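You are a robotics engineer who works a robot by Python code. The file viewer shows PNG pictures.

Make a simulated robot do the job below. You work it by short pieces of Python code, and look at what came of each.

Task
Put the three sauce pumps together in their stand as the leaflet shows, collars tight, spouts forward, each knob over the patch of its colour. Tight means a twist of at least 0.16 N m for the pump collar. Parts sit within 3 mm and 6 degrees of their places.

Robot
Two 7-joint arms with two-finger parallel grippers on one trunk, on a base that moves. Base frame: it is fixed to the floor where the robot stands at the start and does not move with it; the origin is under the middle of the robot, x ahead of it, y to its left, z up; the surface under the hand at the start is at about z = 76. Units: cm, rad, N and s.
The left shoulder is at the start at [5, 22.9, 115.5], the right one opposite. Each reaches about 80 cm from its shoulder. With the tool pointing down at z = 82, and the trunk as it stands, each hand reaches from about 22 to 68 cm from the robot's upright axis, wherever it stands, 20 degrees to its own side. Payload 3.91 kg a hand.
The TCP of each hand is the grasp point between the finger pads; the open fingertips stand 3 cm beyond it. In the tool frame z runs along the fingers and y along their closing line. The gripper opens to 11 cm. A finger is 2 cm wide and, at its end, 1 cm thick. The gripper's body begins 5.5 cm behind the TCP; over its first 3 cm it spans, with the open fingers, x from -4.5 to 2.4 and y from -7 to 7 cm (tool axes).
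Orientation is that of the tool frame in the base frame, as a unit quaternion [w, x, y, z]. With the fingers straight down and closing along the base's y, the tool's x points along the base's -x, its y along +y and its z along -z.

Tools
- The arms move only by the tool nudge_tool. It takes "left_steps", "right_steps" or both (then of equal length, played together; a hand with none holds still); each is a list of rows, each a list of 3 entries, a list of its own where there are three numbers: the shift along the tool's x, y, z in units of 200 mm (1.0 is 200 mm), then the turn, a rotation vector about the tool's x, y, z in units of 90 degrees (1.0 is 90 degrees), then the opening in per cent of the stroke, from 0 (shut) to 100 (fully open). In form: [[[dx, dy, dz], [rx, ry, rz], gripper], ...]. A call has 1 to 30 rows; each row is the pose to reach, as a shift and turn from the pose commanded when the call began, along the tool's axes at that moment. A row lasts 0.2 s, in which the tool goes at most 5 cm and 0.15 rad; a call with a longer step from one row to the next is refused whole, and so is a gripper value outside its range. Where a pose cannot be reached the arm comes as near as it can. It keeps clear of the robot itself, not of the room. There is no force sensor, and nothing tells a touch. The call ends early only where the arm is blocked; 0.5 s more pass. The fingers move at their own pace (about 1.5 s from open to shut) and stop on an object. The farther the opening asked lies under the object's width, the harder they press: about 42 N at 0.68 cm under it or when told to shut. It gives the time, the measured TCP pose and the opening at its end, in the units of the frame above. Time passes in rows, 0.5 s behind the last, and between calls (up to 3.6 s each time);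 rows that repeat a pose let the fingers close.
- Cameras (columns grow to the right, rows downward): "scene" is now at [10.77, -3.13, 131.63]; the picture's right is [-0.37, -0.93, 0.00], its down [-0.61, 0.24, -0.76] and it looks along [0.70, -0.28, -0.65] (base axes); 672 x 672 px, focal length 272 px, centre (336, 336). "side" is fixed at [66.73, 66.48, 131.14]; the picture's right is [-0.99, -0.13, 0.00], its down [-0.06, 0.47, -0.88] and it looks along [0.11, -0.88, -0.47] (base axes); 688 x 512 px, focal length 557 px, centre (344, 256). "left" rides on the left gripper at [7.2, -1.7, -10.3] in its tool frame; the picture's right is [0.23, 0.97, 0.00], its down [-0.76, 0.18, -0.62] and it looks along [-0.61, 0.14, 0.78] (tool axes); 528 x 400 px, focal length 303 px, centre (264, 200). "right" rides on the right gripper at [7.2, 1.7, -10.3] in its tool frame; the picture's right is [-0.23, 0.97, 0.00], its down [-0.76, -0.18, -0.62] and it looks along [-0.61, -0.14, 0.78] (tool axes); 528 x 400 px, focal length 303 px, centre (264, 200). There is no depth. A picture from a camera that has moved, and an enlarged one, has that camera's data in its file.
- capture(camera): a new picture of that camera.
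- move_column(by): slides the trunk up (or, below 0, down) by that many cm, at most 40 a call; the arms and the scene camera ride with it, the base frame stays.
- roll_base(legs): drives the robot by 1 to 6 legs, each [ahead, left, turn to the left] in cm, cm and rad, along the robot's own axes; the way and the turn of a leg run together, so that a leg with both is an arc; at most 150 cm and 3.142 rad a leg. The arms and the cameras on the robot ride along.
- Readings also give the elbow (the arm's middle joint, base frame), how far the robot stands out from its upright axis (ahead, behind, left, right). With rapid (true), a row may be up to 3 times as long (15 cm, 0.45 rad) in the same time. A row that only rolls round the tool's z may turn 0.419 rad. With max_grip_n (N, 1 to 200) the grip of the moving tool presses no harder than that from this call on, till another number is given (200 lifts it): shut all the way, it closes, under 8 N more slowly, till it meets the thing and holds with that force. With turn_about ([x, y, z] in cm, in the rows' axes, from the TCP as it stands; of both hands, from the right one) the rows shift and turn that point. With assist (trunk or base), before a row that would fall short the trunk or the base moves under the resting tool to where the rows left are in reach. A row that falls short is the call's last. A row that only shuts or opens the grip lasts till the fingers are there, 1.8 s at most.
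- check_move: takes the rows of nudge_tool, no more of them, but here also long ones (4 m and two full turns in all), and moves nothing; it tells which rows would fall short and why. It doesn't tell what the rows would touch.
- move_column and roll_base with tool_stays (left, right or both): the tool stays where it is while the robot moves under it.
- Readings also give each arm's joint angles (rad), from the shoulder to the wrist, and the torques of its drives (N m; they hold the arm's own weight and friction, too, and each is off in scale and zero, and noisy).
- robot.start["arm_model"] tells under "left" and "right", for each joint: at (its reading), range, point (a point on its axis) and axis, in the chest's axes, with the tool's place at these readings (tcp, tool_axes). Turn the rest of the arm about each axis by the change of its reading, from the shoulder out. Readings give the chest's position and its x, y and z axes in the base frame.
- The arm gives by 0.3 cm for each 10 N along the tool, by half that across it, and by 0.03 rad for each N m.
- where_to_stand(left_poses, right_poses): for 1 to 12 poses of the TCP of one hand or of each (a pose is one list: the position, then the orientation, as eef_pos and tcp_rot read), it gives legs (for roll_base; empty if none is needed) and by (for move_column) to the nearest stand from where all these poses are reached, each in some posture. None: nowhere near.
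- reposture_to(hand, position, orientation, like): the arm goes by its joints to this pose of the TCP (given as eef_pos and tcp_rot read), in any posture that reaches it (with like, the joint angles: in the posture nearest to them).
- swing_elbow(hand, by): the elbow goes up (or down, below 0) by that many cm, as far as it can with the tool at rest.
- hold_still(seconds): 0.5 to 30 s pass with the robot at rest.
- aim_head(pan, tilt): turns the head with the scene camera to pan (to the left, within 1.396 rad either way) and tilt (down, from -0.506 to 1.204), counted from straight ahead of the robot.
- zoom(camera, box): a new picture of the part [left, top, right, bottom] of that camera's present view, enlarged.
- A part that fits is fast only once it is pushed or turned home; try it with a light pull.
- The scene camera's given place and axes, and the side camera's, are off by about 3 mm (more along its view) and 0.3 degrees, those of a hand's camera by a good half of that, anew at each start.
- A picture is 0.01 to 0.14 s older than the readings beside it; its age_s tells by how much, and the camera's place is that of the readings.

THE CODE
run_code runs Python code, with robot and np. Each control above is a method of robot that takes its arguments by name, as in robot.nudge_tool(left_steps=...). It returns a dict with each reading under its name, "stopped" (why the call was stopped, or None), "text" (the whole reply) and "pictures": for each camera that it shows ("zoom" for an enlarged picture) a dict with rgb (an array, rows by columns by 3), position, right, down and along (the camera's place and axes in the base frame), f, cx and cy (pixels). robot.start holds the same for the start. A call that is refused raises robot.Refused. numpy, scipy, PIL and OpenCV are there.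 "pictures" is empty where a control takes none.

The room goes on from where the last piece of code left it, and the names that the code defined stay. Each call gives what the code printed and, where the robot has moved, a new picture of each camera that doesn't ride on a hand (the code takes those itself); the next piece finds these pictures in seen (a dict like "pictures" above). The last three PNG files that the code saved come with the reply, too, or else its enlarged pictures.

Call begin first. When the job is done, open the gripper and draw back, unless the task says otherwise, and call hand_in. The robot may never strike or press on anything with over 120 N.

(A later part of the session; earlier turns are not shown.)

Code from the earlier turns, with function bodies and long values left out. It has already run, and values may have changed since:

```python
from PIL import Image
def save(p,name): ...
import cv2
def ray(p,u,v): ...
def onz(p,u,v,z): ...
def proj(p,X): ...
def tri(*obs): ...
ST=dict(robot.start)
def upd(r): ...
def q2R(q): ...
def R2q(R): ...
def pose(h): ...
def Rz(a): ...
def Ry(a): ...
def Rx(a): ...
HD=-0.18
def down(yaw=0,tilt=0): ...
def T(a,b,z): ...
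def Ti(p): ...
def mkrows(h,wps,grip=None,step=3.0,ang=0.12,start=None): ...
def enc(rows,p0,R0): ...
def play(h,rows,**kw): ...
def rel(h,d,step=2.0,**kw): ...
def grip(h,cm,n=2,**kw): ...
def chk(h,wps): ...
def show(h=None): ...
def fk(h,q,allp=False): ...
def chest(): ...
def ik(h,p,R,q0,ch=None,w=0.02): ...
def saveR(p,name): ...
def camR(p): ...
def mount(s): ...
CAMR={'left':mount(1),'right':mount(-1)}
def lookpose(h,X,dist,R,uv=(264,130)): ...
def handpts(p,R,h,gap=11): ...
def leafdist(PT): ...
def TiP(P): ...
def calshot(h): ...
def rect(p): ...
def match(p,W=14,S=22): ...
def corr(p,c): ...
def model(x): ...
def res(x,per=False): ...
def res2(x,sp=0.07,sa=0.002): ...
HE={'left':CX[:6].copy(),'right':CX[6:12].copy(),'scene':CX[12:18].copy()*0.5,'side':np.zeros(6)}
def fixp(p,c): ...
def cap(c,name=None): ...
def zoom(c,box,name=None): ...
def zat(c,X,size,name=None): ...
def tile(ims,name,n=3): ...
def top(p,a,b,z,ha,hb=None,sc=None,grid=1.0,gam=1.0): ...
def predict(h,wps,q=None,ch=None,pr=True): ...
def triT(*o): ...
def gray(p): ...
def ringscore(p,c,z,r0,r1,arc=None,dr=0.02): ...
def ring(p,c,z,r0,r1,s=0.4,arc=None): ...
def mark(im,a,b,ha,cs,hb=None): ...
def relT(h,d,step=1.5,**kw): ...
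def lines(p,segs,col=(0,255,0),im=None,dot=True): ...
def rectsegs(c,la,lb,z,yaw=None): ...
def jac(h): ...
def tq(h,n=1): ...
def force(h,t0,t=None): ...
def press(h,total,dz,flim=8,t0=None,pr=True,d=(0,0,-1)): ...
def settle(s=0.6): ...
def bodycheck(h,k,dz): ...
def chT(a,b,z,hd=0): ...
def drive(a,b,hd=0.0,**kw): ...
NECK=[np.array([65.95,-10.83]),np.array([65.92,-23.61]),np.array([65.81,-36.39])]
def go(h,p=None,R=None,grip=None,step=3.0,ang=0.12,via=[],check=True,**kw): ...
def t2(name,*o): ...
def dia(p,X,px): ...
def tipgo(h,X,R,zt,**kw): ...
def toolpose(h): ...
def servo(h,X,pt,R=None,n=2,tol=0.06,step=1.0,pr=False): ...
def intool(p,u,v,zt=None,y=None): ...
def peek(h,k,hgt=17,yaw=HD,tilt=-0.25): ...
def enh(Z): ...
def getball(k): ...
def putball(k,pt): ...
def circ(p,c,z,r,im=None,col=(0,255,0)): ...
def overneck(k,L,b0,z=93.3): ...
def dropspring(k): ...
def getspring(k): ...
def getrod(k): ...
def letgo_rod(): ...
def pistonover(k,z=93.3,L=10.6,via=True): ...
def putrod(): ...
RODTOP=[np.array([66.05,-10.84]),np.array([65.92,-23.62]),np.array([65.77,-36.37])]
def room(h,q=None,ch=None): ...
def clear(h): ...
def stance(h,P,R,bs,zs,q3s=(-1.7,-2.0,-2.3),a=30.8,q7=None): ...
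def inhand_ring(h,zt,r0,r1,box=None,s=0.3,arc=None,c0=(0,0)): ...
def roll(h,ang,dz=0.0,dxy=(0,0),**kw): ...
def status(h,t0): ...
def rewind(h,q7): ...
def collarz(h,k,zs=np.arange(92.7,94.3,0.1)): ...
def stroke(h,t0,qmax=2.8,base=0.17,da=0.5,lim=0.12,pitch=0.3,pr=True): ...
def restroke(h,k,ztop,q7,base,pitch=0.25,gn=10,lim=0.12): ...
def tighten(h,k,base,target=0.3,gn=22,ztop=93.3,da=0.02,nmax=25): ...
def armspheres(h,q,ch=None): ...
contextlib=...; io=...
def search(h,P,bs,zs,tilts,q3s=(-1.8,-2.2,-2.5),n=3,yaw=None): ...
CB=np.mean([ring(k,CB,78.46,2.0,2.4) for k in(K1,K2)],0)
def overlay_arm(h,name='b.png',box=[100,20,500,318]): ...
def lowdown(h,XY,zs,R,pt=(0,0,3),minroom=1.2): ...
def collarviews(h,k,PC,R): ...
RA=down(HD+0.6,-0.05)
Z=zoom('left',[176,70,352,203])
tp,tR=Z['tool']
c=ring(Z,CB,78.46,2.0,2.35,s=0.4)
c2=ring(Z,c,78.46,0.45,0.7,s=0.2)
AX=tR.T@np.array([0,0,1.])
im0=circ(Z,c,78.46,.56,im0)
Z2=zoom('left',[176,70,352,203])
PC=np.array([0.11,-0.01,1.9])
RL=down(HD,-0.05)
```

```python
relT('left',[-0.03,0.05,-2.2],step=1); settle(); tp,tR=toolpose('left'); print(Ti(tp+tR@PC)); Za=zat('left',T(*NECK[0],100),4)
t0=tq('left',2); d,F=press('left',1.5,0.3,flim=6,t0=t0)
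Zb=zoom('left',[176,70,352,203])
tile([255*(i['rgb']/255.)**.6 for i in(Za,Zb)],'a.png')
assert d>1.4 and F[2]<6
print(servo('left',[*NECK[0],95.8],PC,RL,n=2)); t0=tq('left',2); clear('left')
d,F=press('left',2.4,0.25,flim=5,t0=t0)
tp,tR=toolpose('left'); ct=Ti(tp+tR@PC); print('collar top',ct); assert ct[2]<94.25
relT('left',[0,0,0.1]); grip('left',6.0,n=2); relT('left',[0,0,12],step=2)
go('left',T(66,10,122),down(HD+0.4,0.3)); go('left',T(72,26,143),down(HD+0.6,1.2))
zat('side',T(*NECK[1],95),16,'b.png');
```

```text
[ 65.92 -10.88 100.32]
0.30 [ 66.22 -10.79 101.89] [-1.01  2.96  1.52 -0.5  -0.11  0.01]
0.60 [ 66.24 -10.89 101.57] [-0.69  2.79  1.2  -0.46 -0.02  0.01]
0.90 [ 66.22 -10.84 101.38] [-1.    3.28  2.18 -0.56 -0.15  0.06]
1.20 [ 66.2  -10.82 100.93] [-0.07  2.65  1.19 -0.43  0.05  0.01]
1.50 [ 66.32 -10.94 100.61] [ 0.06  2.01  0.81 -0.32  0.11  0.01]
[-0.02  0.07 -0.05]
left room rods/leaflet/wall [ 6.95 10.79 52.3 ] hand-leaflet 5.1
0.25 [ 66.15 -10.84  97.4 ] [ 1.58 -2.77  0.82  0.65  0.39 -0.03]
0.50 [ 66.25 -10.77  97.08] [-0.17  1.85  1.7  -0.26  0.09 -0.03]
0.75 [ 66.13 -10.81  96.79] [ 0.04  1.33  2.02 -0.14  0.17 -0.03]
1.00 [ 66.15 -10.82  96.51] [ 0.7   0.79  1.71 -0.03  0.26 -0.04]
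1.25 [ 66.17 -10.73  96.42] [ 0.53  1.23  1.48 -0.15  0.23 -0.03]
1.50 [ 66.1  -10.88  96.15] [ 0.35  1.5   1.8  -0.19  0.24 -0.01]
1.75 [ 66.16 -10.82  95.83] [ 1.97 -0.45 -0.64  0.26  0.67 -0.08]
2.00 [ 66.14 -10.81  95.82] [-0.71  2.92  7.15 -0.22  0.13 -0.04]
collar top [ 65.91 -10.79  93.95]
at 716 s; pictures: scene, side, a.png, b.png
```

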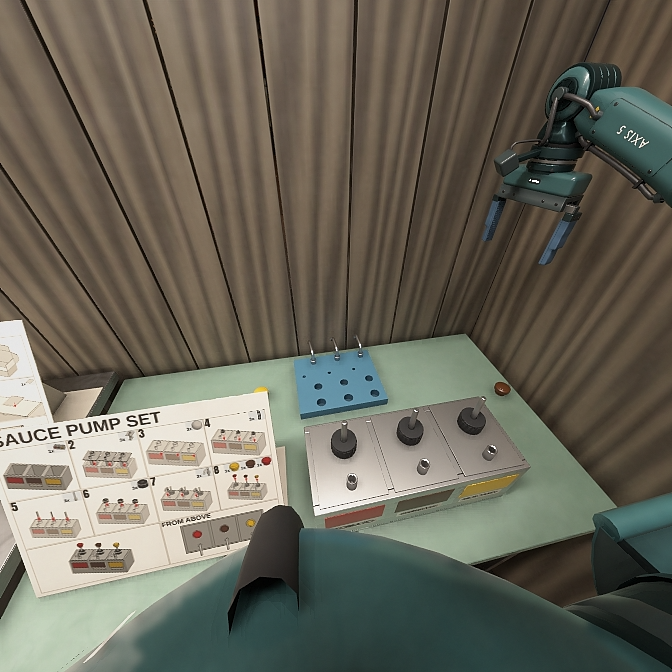

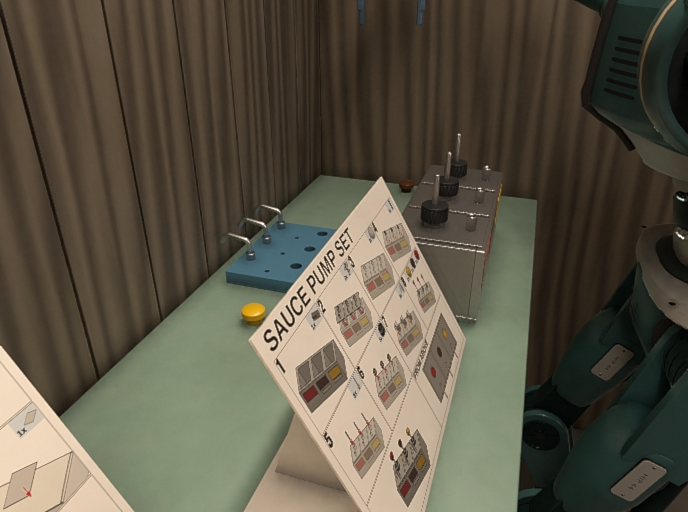

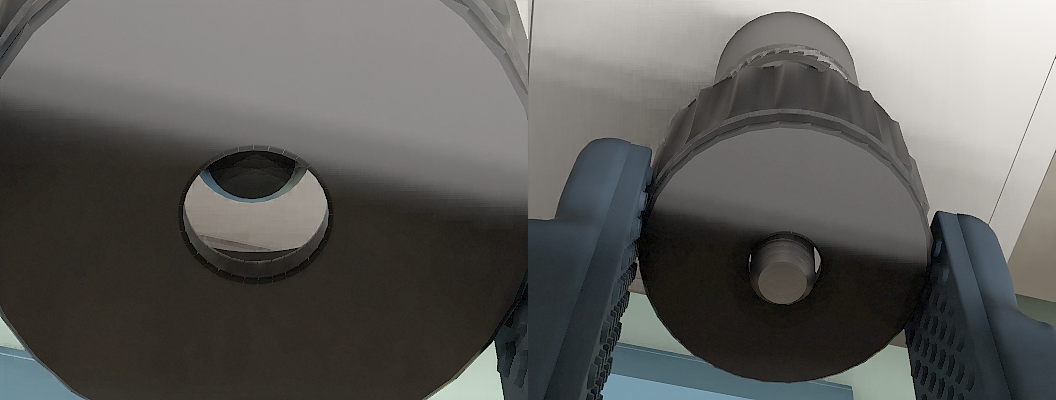

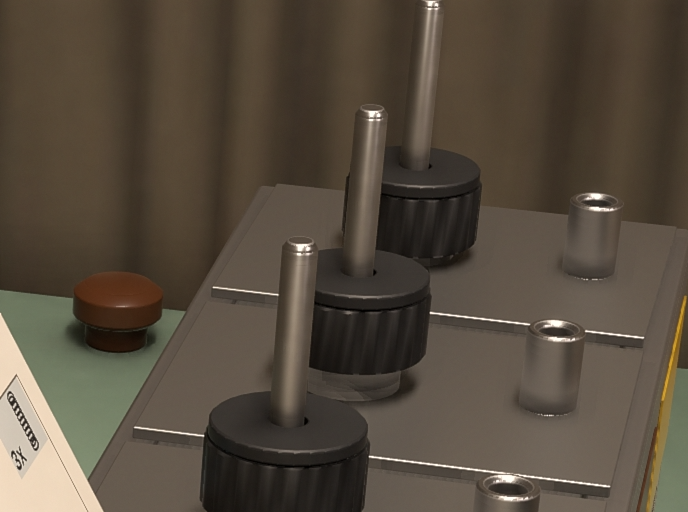

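```python
drive(29.5,3); upd(robot.move_column(by=-7))
def oncollar(k,ztop=94.0):
    go('right',T(*NECK[k],108),down(HD),grip=5.9/11*100)
    dq=-2.78-ST['right_joint angles'][6]; R=down(HD-dq); go('right',T(*NECK[k],108),R)
    go('right',T(*NECK[k],99),R,step=1.5); print(servo('right',[*NECK[k],ztop],[0,0,1.75],R,n=3)); show('right'); clear('right')
def firststroke(k):
    t0=tq('right',2); print(grip('right',0,n=3,max_grip_n=10)); relT('right',[0,0,-0.1]); print(force('right',t0))
    return stroke('right',t0,base=0.16,pitch=0.27)
Sa=zat('side',T(*NECK[1],94),10)
oncollar(1); ims=firststroke(1)
tile([255*(i['rgb']/255.)**.55 for i in ims[::2]],'a.png'); tile([Sa,zat('side',T(*NECK[1],94),10)],'b.png')
```

```text
at [29.28  3.08  0.  ] 0.0020000000000000018
[-0.07  0.06  0.07]
right p [ 60.65 -34.86  95.84] T [ 65.91 -23.44  95.84] yaw 0.468 z-axis [ 0.   -0.01 -1.  ] gap 6.0 q [1.538, 1.18, -1.599, 2.189, -1.618, 1.534, -2.78] elbow T [ 48.36 -48.01 116.14]
base [29.36, -2.18, -0.178] chest [29.58, -2.34, 116.66] out [46.5, 29.5, 51.4, 56.9] t 726.4
right room rods/leaflet/wall [ 5.14 21.59 13.52] hand-leaflet 17.2
4.6
[-1.13  4.32  3.14 -0.55  0.11 -0.07]
q7 -2.28  tau7 0.18 pos [ 65.94 -23.46  95.84] F [1.65 1.56 3.05] gap 4.6
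q7 -1.78  tau7 0.17 pos [ 65.95 -23.47  95.82] F [2.14 1.96 3.73] gap 4.55
q7 -1.28  tau7 0.16 pos [ 65.93 -23.48  95.81] F [-0.7   0.28  3.15] gap 4.55
q7 -0.78  tau7 0.16 pos [ 65.91 -23.49  95.79] F [-0.96  0.83  2.63] gap 4.55
q7 -0.28  tau7 0.17 pos [ 65.8  -23.61  95.61] F [0.42 1.82 3.3 ] gap 4.55
q7 0.22  tau7 0.16 pos [ 65.8  -23.59  95.6 ] F [-2.27  0.74  3.53] gap 4.54
q7 0.72  tau7 0.17 pos [ 65.8  -23.57  95.59] F [-2.31  0.93  3.86] gap 4.54
q7 1.22  tau7 0.16 pos [ 65.82 -23.56  95.57] F [0.98 3.44 4.33] gap 4.54
q7 1.72  tau7 0.16 pos [ 65.87 -23.4   95.64] F [2.82 3.07 3.9 ] gap 4.56
q7 2.22  tau7 0.14 pos [ 65.88 -23.4   95.63] F [-2.13  1.95  3.47] gap 4.56
q7 2.72  tau7 0.16 pos [ 65.9  -23.42  95.59] F [-1.66  3.03  3.3 ] gap 4.56
at 742 s; pictures: scene, side, a.png, b.png
```

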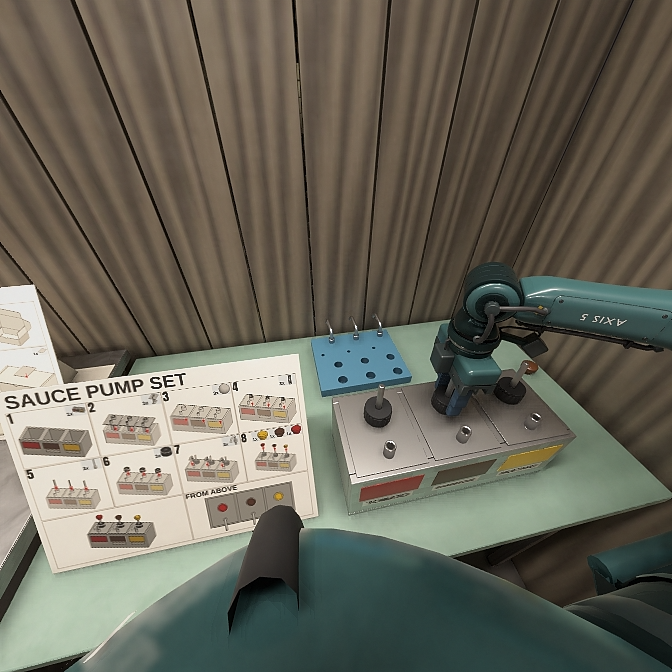

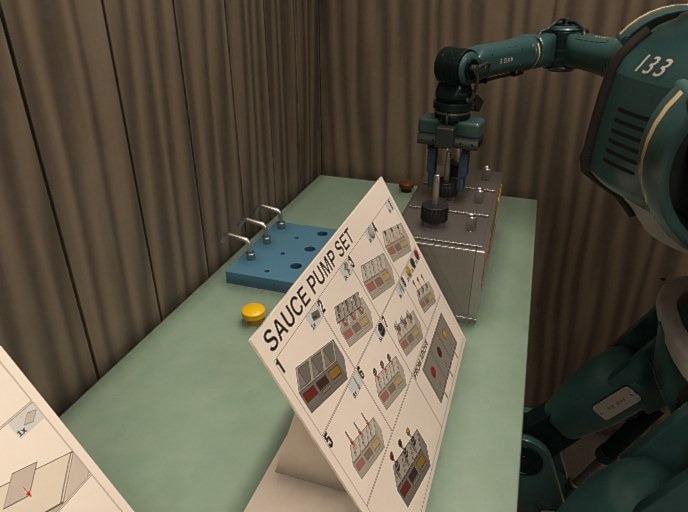

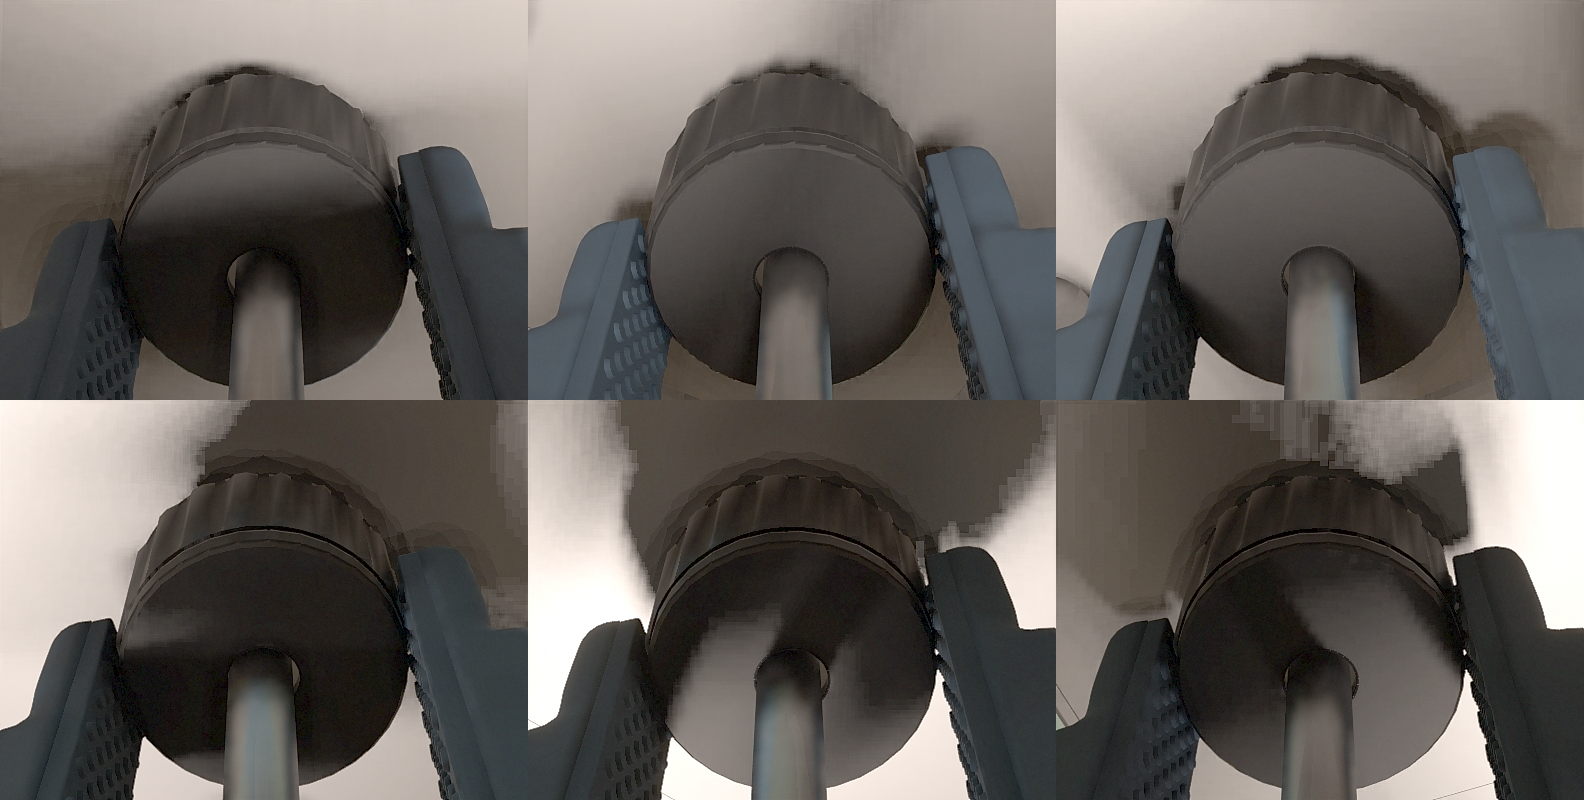

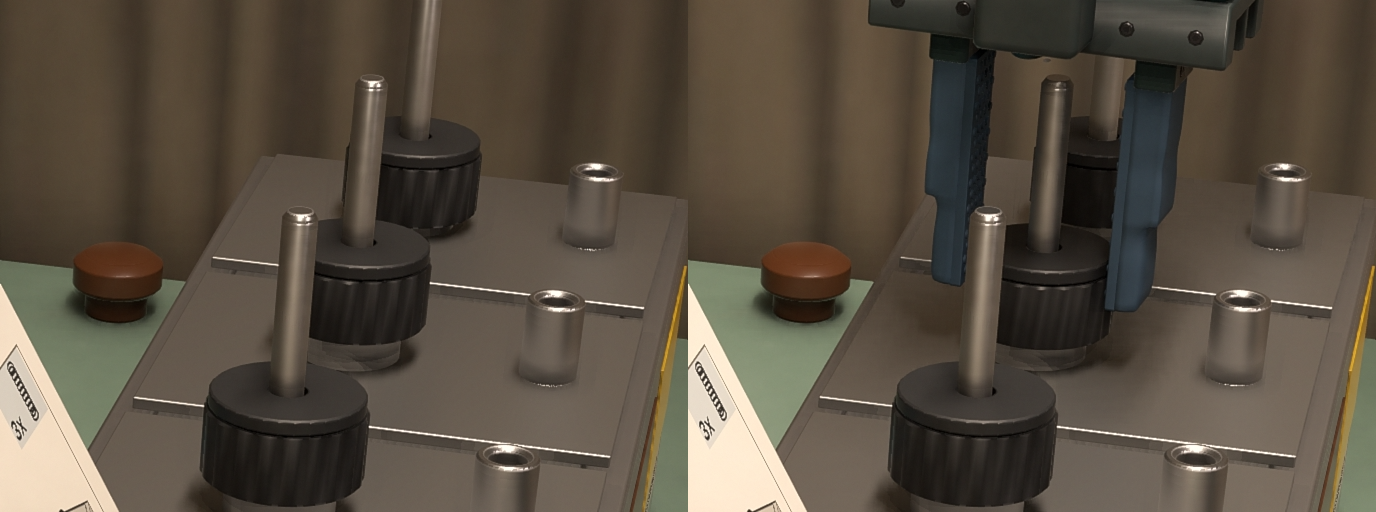

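```python
def rundown(k):
    for zt in [93.83,93.62,93.41,93.3,93.3]:
        with contextlib.redirect_stdout(io.StringIO()) as f: ims,t0=restroke('right',k,zt,-2.78,0.16,lim=0.09)
        L=f.getvalue().strip().split('\n'); print(zt,len(L),L[-2],'|',L[-1])
        if 'torque up' in L[-1]: return True
    return False
ok=rundown(1)
if ok:
    if ST['right_joint angles'][6]>2.0: rewind('right',0.0)
    ims,net=tighten('right',1,0.16,target=0.27)
    tile([255*(i['rgb']/255.)**.55 for i in ims],'a.png')
zat('side',T(*NECK[1],94),10,'b.png');
```

```text
93.83 13 q7 2.21  tau7 0.15 pos [ 65.96 -23.63  95.53] F [-0.85  2.45  0.05] gap 4.63 | q7 2.71  tau7 0.17 pos [ 65.97 -23.65  95.51] F [-0.82  2.53  0.16] gap 4.63
93.62 13 q7 2.23  tau7 0.16 pos [ 65.75 -23.56  95.19] F [-0.37  1.21 -1.47] gap 4.45 | q7 2.72  tau7 0.18 pos [ 65.92 -23.64  95.14] F [ 0.28  2.04 -0.69] gap 4.45
93.41 8 q7 -0.28  tau7 0.31 pos [ 65.99 -23.57  95.12] F [-1.35  0.77  0.2 ] gap 4.67 | torque up
[-0.05  0.02  0.02]
free 0.08
4.57
0 q7 -0.265 net 0.15 gap 4.57
1 q7 -0.236 net 0.07 gap 4.57
2 q7 -0.223 net 0.12 gap 4.57
3 q7 -0.204 net 0.18 gap 4.57
4 q7 -0.178 net 0.19 gap 4.59
5 q7 -0.164 net 0.17 gap 4.59
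6 q7 -0.143 net 0.17 gap 4.58
7 q7 -0.120 net 0.11 gap 4.53
8 q7 -0.103 net 0.13 gap 4.56
9 q7 -0.077 net 0.10 gap 4.52
10 q7 -0.059 net 0.05 gap 4.50
11 q7 -0.038 net -0.09 gap 4.48
12 q7 -0.017 net 0.05 gap 4.47
13 q7 0.007 net 0.17 gap 4.48
14 q7 0.014 net 0.19 gap 4.43
15 q7 0.035 net 0.20 gap 4.46
16 q7 0.056 net 0.21 gap 4.43
17 q7 0.079 net 0.24 gap 4.43
18 q7 0.103 net 0.23 gap 4.43
19 q7 0.119 net 0.23 gap 4.45
20 q7 0.138 net 0.26 gap 4.45
21 q7 0.161 net 0.25 gap 4.44
22 q7 0.176 net 0.23 gap 4.44
23 q7 0.201 net 0.26 gap 4.44
24 q7 0.218 net 0.23 gap 4.44
at 830 s; pictures: scene, side, a.png, b.png
```

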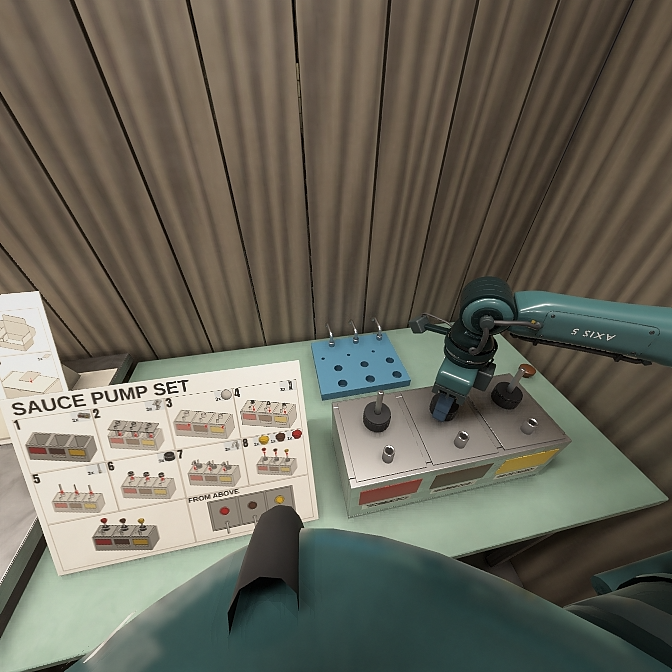

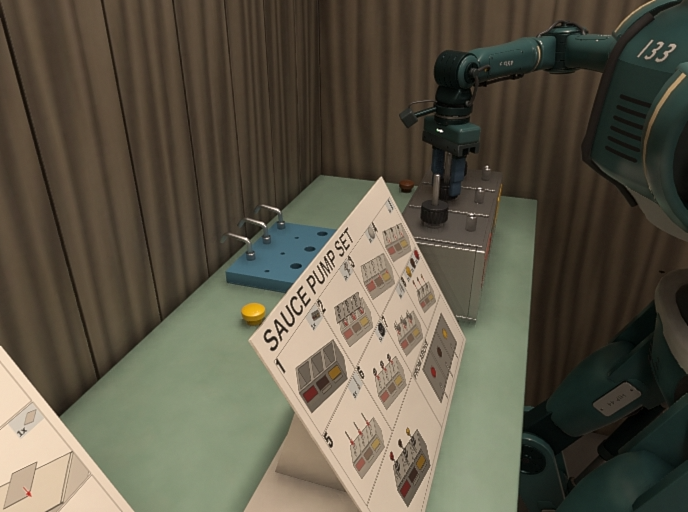

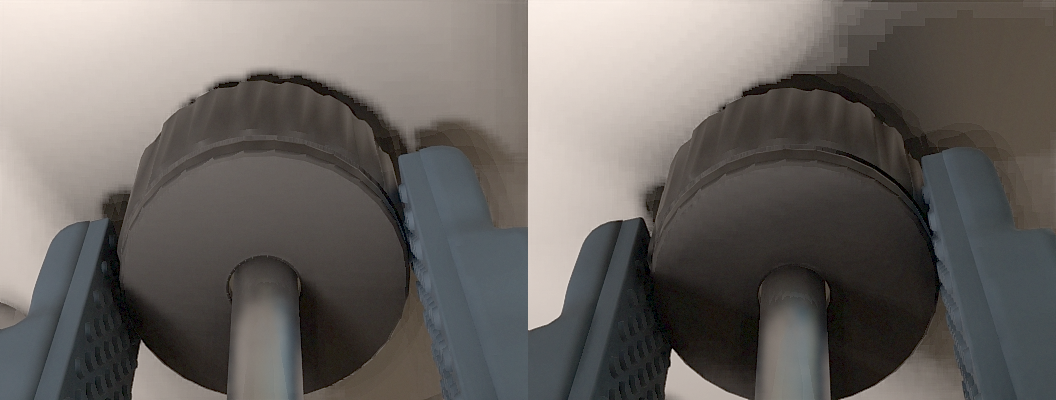

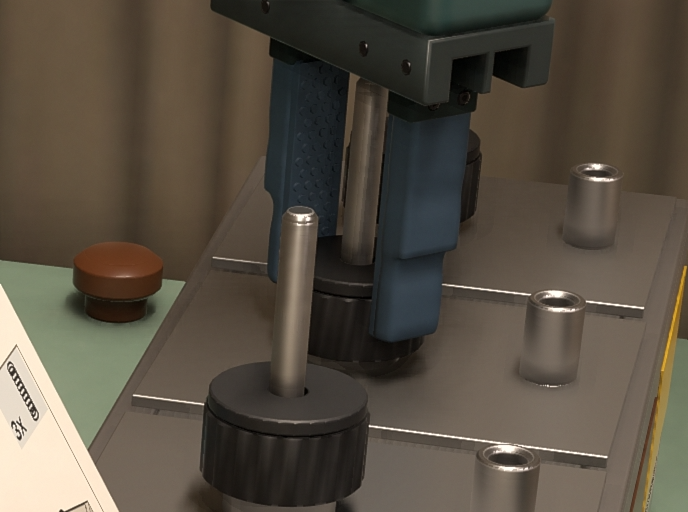

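```python
def more(h,base,target=0.3,n=10,da=0.015):
    for i in range(n):
        roll(h,da); t=tq(h,2); net=t[6]-base; print(i,'q7 %.3f net %.2f gap %.2f'%(ST[h+'_joint angles'][6],net,ST[h+'_finger_gap']))
        if net>=target: break
    return net
net=more('right',0.16)
tile([255*(i['rgb']/255.)**.55 for i in (ims[-1],zoom('right',[176,70,352,203]))],'a.png')
```

```text
0 q7 0.229 net 0.24 gap 4.44
1 q7 0.248 net 0.26 gap 4.44
2 q7 0.262 net 0.30 gap 4.44
3 q7 0.272 net 0.47 gap 4.44
at 834 s; pictures: scene, side, a.png
```

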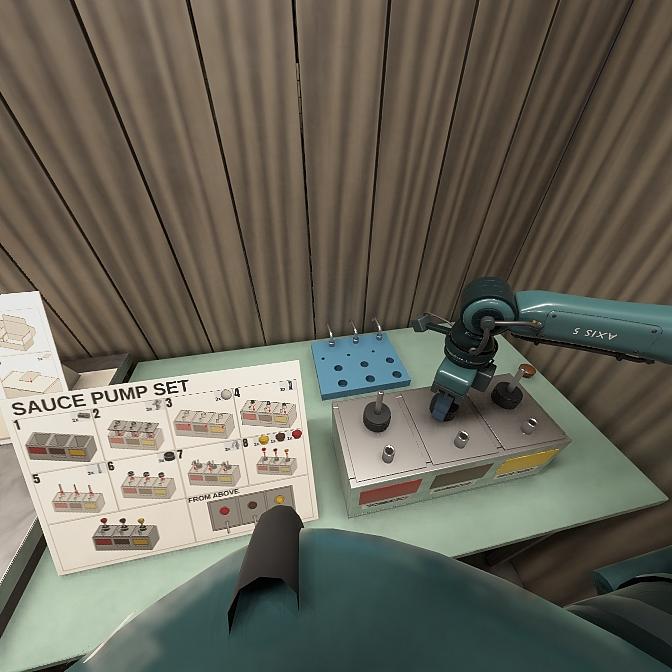

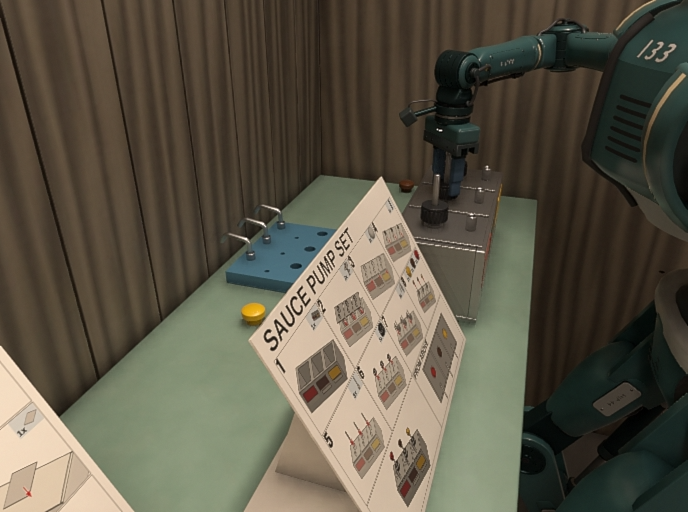

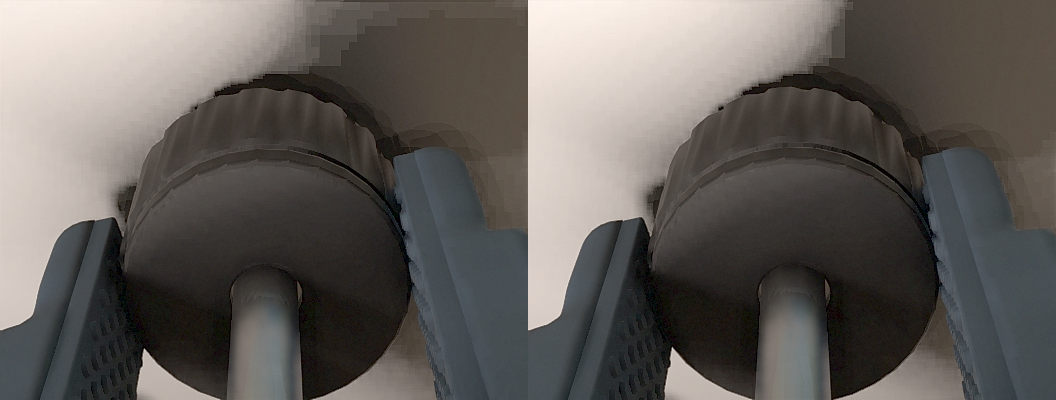

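```python
roll('right',-0.01); grip('right',5.9,n=2); relT('right',[0,0,11],step=2)
print('min hand-leaflet over a turn',min(leafdist(TiP(handpts(T(*NECK[0],95.0),down(y),'right',6))).min() for y in np.linspace(0,6.28,60)))
oncollar(0)
with contextlib.redirect_stdout(io.StringIO()) as f: ims=firststroke(0)
print(f.getvalue())
zat('side',T(*NECK[0],94),10,'b.png');
```

```text
min hand-leaflet over a turn 2.7360607727909976
[-0.12 -0.06 -0.02]
right p [ 62.81 -22.49  95.69] T [ 65.82 -10.88  95.69] yaw 0.851 z-axis [ 0. -0. -1.] gap 5.93 q [1.419, 0.761, -1.484, 2.147, -1.676, 1.618, -2.793] elbow T [ 58.43 -39.82 113.38]
base [29.36, -2.18, -0.178] chest [29.66, -2.4, 117.07] out [46.5, 29.5, 51.5, 48.9] t 847.1
right room rods/leaflet/wall [ 5.05 10.32 21.46] hand-leaflet 9.3
4.65
[-0.67 -1.38  3.36  0.17  0.03 -0.02]
q7 -2.30  tau7 0.18 pos [ 65.85 -10.9   95.66] F [-1.05 -2.6   2.67] gap 4.65
q7 -1.80  tau7 0.15 pos [ 65.87 -10.89  95.65] F [-2.72 -0.88  2.63] gap 4.65
q7 -1.30  tau7 0.17 pos [ 65.87 -10.88  95.64] F [ 0.15 -1.51  3.24] gap 4.65
q7 -0.80  tau7 0.17 pos [ 66.   -10.85  95.64] F [ 0.18 -1.57  2.78] gap 4.65
q7 -0.30  tau7 0.17 pos [ 66.01 -10.85  95.63] F [ 0.25 -1.6   3.02] gap 4.65
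q7 0.20  tau7 0.16 pos [ 66.03 -10.82  95.63] F [-0.4  -1.54  2.32] gap 4.65
q7 0.69  tau7 0.17 pos [ 66.05 -10.89  95.6 ] F [2.59 3.11 2.62] gap 4.65
q7 1.20  tau7 0.14 pos [ 65.99 -10.93  95.54] F [1.53 1.03 5.78] gap 4.65
q7 1.69  tau7 0.17 pos [ 65.99 -10.94  95.52] F [2.52 0.75 5.29] gap 4.65
q7 2.19  tau7 0.16 pos [ 66.   -10.95  95.52] F [ 0.25 -3.1   3.06] gap 4.65
q7 2.68  tau7 0.17 pos [ 65.96 -10.96  95.5 ] F [ 2.17 -0.86  3.47] gap 4.65
at 862 s; pictures: scene, side, b.png
```

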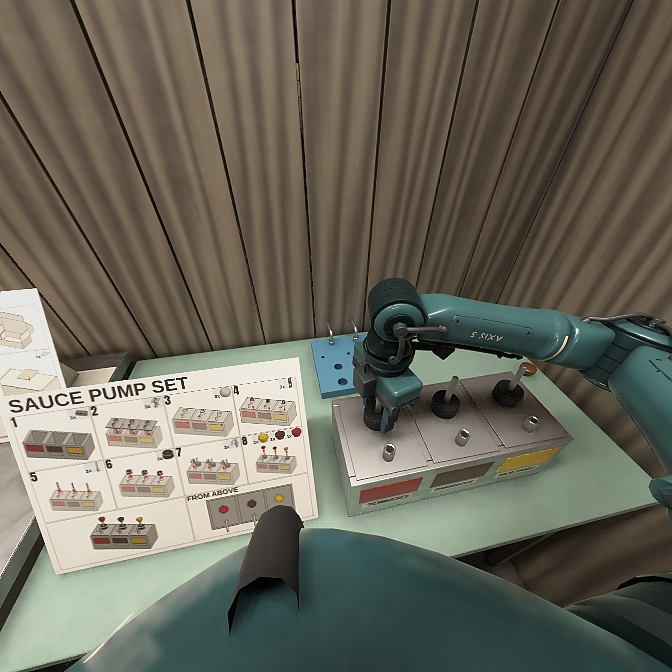

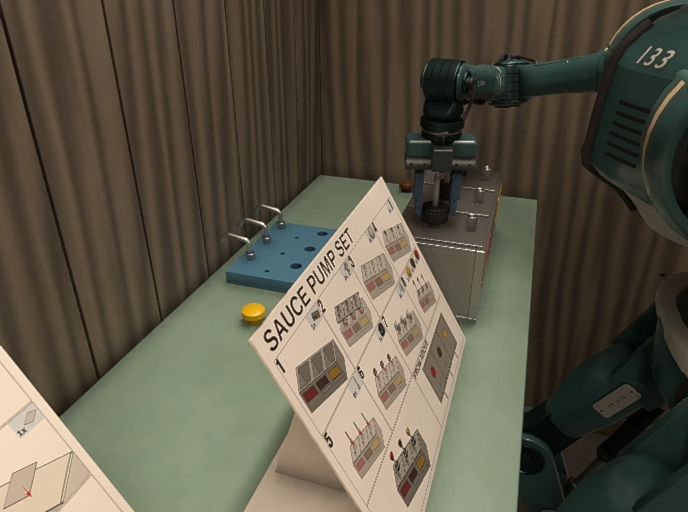

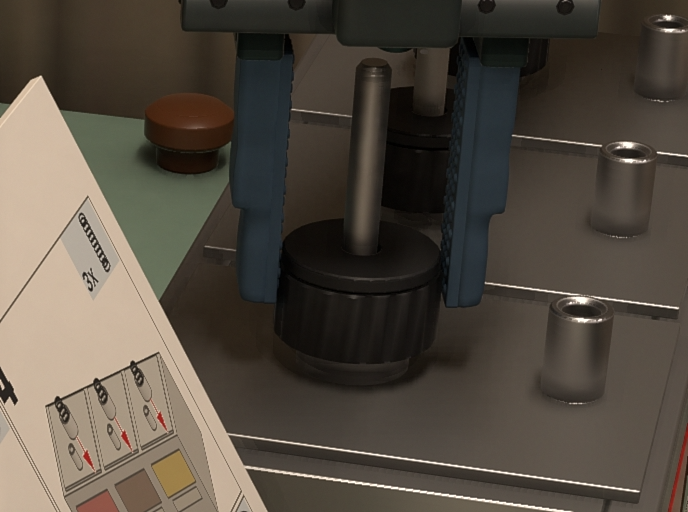

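```python
clear('right')
def rundown(k):
    for zt in [93.83,93.62,93.41,93.3,93.3]:
        assert room('right').min()>3
        with contextlib.redirect_stdout(io.StringIO()) as f: ims,t0=restroke('right',k,zt,-2.78,0.16,lim=0.09)
        L=f.getvalue().strip().split('\n'); print(zt,len(L),L[-2],'|',L[-1],room('right'))
        if 'torque up' in L[-1]: return True
    return False
ok=rundown(0)
if ok:
    if ST['right_joint angles'][6]>2.0: rewind('right',0.0)
    ims,net=tighten('right',0,0.16,target=0.33,gn=25,da=0.018,nmax=40)
    tile([255*(i['rgb']/255.)**.55 for i in ims],'a.png')
zat('side',T(*NECK[0],94),10,'b.png');
```

```text
right room rods/leaflet/wall [ 4.81 10.32 21.93] hand-leaflet 6.1
93.83 13 q7 2.21  tau7 0.17 pos [ 66.   -10.74  95.34] F [0.92 0.31 0.98] gap 4.51 | q7 2.70  tau7 0.15 pos [ 66.04 -10.73  95.33] F [3.95 2.93 3.55] gap 4.51 [ 4.65 10.03 22.48]
93.62 13 q7 2.23  tau7 0.16 pos [ 65.96 -10.86  95.19] F [ 3.56 -0.46  0.67] gap 4.44 | q7 2.72  tau7 0.17 pos [ 65.82 -10.92  95.26] F [6.   0.17 1.11] gap 4.44 [ 4.49 10.12 22.29]
93.41 9 q7 0.23  tau7 0.30 pos [ 65.98 -10.73  95.16] F [2.04 2.58 0.33] gap 4.59 | torque up [ 4.26  9.77 21.94]
[-0.    0.02  0.03]
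free 0.115
4.58
0 q7 0.248 net 0.13 gap 4.58
1 q7 0.264 net 0.29 gap 4.58
2 q7 0.279 net 0.36 gap 4.58
at 926 s; pictures: scene, side, a.png, b.png
```

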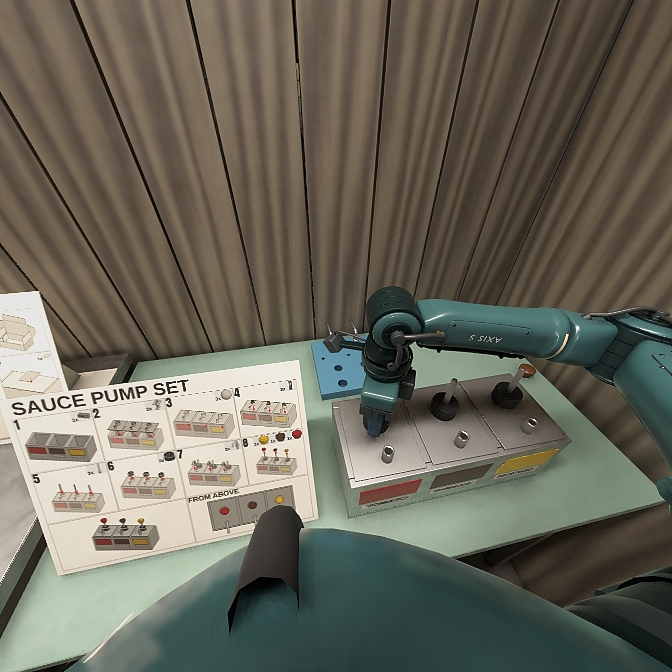

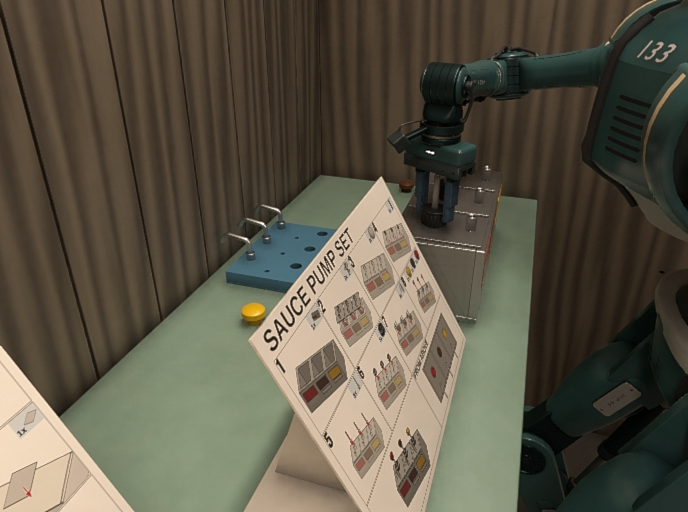

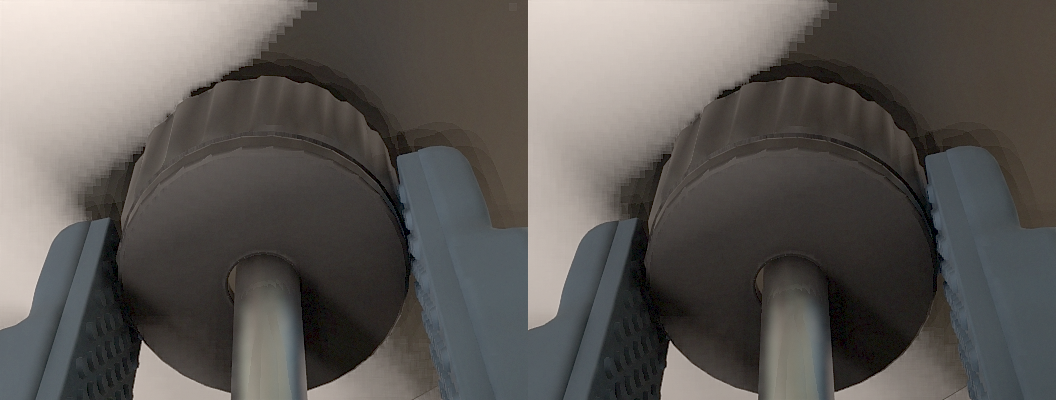

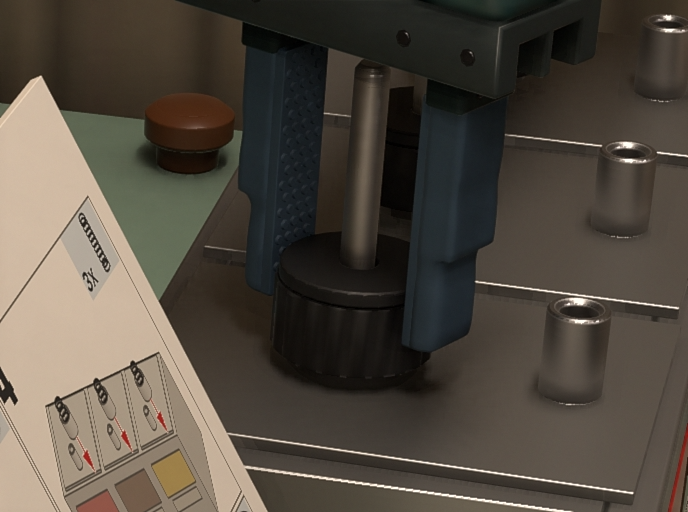

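```python
net=more('right',0.16,target=0.42,n=4,da=0.012)
roll('right',-0.01); grip('right',5.9,n=2); relT('right',[0,0,13],step=2)
go('right',T(76,-14,110),down(HD-1.0),grip=100)
drive(30.6,5)
VS=[]
for P,yaw,tilt in [((88,-16,100),0.0,0.25),((92,-10,100),-1.3,0.1),((90,-22,100),0.7,0.2)]:
    try: go('right',T(*P),down(HD+yaw,tilt))
    except RuntimeError as e: print(e); continue
    settle(); clear('right'); VS.append(zat('right',T(103,-17,82),24))
SD=zoom('side',[220,190,320,265],'b.png')
Image.fromarray(np.hstack([cv2.resize((255*(v['rgb']/255.)**.7).astype(np.uint8),(792,600),interpolation=cv2.INTER_CUBIC) for v in VS[:2]])).save('a.png')
```

```text
0 q7 0.286 net 0.38 gap 4.58
1 q7 0.298 net 0.40 gap 4.59
2 q7 0.309 net 0.39 gap 4.57
3 q7 0.330 net 0.34 gap 4.57
at [31.19  5.07  0.  ] 0.0040000000000000036
right room rods/leaflet/wall [11.97 19.08 24.95] hand-leaflet 13.9
right room rods/leaflet/wall [11.54 19.49 36.96] hand-leaflet 16.3
not moved: right hand would fall short: row 1 (row 1: joint 7 at its end (1 is at the shoulder); short by 1.6 cm and 0.262 rad; another posture of the arm reaches the last pose; with assist the robot looks for a place from which the rows are in reach)
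at 942 s; pictures: scene, side, b.png, a.png
```

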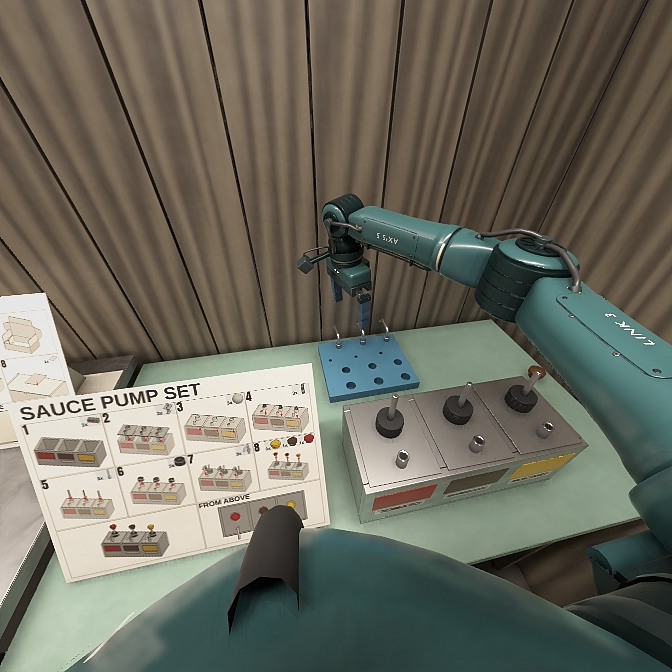

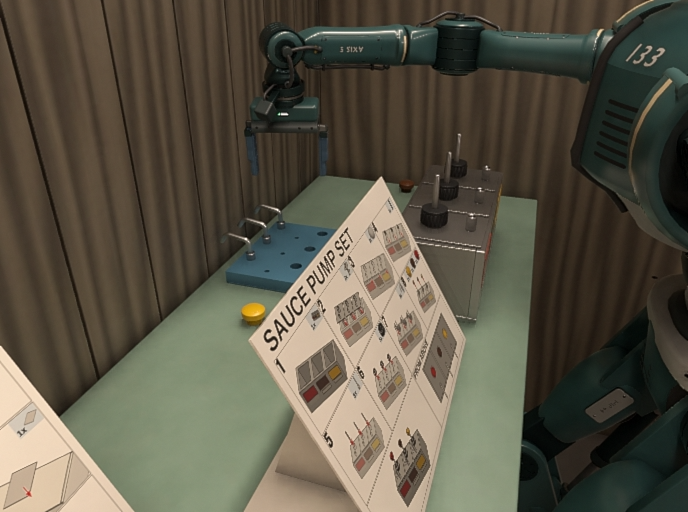

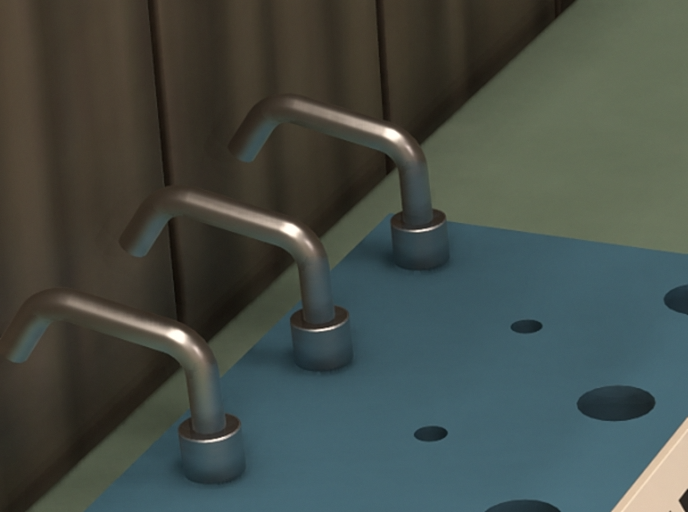

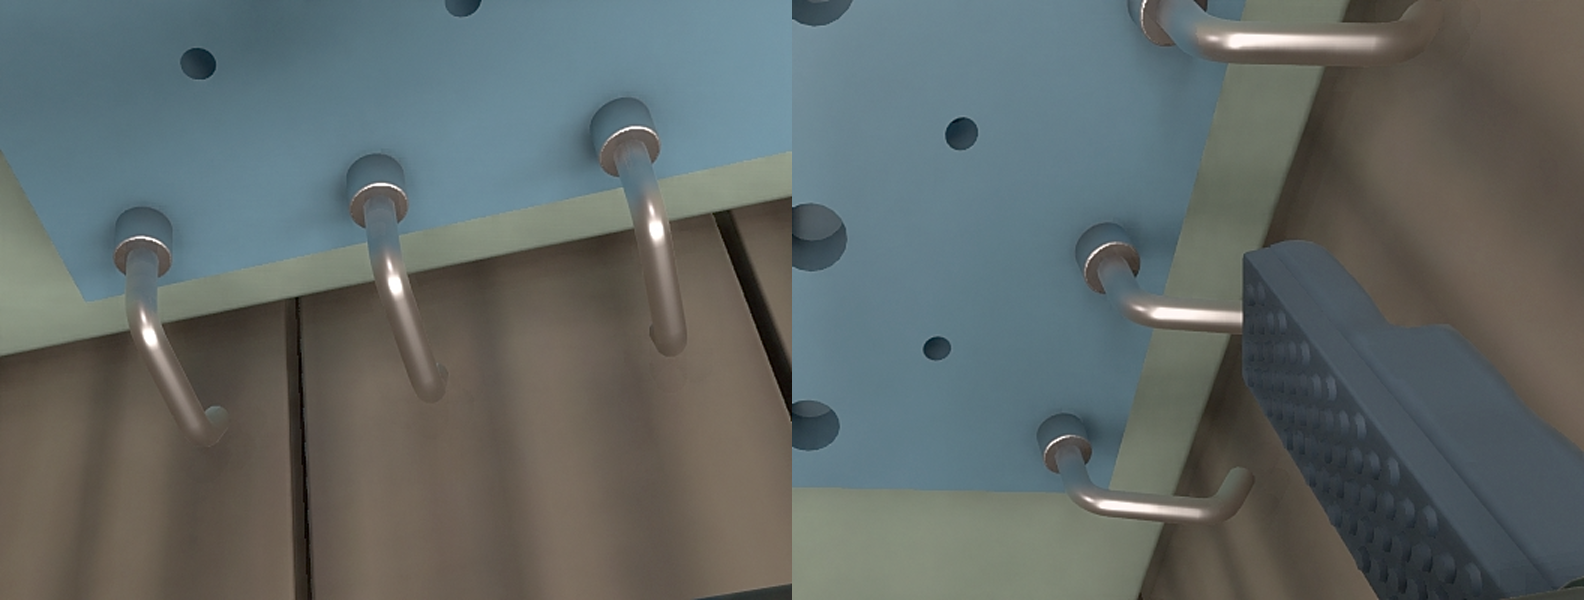

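```python
k_=528/792
def t3(a,b): return triT((VS[0],a[0]*k_,a[1]*k_),(VS[1],(b[0]-792)*k_,b[1]*k_))
f1=t3((379,204),(1112,266)); f2=t3((143,257),(1067,454)); t3((146,325),(1085,497)); t3((207,428),(1220,511)); t3((216,418),(1240,480)); t3((668,335),(1405,42))
for uv in [(630,148),(379,204),(143,257)]: print(Ti(onz(VS[0],uv[0]*k_,uv[1]*k_,79.75)))
SP=[np.array([101.05,-9.52]),np.array([101.05,-17.03]),np.array([101.05,-24.53])]
for k in (0,2):
    print(k); search('right',(102,SP[k][1],80.6),[-2,2,6,10],[112,115,118,121],[(.3,0),(.4,0),(.5,0)],q3s=(-1.8,-2.2))
```

```text
[101.03 -16.97  79.94] [0.06 0.06]
[101.01 -24.43  80.05] [0.06 0.06]
[101.16 -24.21  82.84] [0.02 0.02]
[105.5  -23.82  83.6 ] [0.19 0.19]
[106.77 -23.91  81.94] [0.08 0.08]
[105.86  -9.13  83.05] [0.13 0.13]
[101.06  -9.41  79.75]
[101.12 -16.94  79.75]
[101.19 -24.48  79.75]
0
  tilt,az (0.5, 0) b 10 z 118 q [ 1.48  0.2  -2.3   0.69 -1.31  0.6  -2.55] room [ 8.59 11.98 43.73] elbow [ 66.15 -17.57 113.99]
  tilt,az (0.4, 0) b 10 z 115 q [ 1.51  0.17 -2.23  0.59 -1.19  0.79 -2.72] room [ 6.73 11.77 44.63] elbow [ 66.37 -16.67 111.81]
2
  tilt,az (0.5, 0) b -2 z 121 q [ 1.39  0.21 -2.27  0.58 -1.25  0.57 -2.7 ] room [ 8.65 24.7  31.34] elbow [ 65.6  -29.96 114.24]
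  tilt,az (0.4, 0) b -2 z 118 q [ 1.42  0.18 -2.22  0.47 -1.14  0.76 -2.85] room [ 6.92 24.43 32.38] elbow [ 65.96 -28.92 112.24]
  tilt,az (0.3, 0) b -2 z 112 q [ 1.5   0.14 -2.19  0.37 -1.05  1.   -2.95] room [ 3.24 23.33 33.63] elbow [ 66.47 -27.67 108.77]
at 942 s; pictures: none, as the robot has not moved
```

```python
upd(robot.move_column(by=116.5-ST['chest position'][2]))
RP=down(HD+0.03,0.45)
go('right',T(90,-22,100),RP,grip=27); upd(robot.swing_elbow(hand='right',by=4))
tipgo('right',[100.5,SP[2][1],88],RP,3); clear('right')
tipgo('right',[101,SP[2][1],85.3],RP,3,step=1.5); clear('right'); show('right'); settle()
Z=zat('right',T(102.5,SP[2][1],82),12); f=ring(Z,SP[2],79.95,0.75,1.0,s=0.3); print(f)
tile([255*(circ(Z,f,79.95,0.9)/255.)**.7,top(VS[0],104,-17,83.2,4,10,sc=26,gam=.7)],'a.png'); zoom('side',[215,150,345,247],'b.png');
```

```text
right room rods/leaflet/wall [ 9.54 26.42 28.12] hand-leaflet 25.3
right room rods/leaflet/wall [ 8.09 25.83 29.27] hand-leaflet 26.3
right p [ 93.67 -42.17  88.18] T [ 99.71 -24.72  88.18] yaw -0.152 z-axis [ 0.43 -0.07 -0.9 ] gap 2.92 q [1.491, 0.532, -1.861, 0.866, -1.574, 0.85, -2.766] elbow T [ 63.72 -32.25 113.45]
base [31.6, -0.59, -0.176] chest [31.24, -0.71, 116.4] out [71.0, 29.5, 51.6, 43.4] t 948.9
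[101.15 -24.47]
at 950 s; pictures: scene, side, a.png, b.png
```

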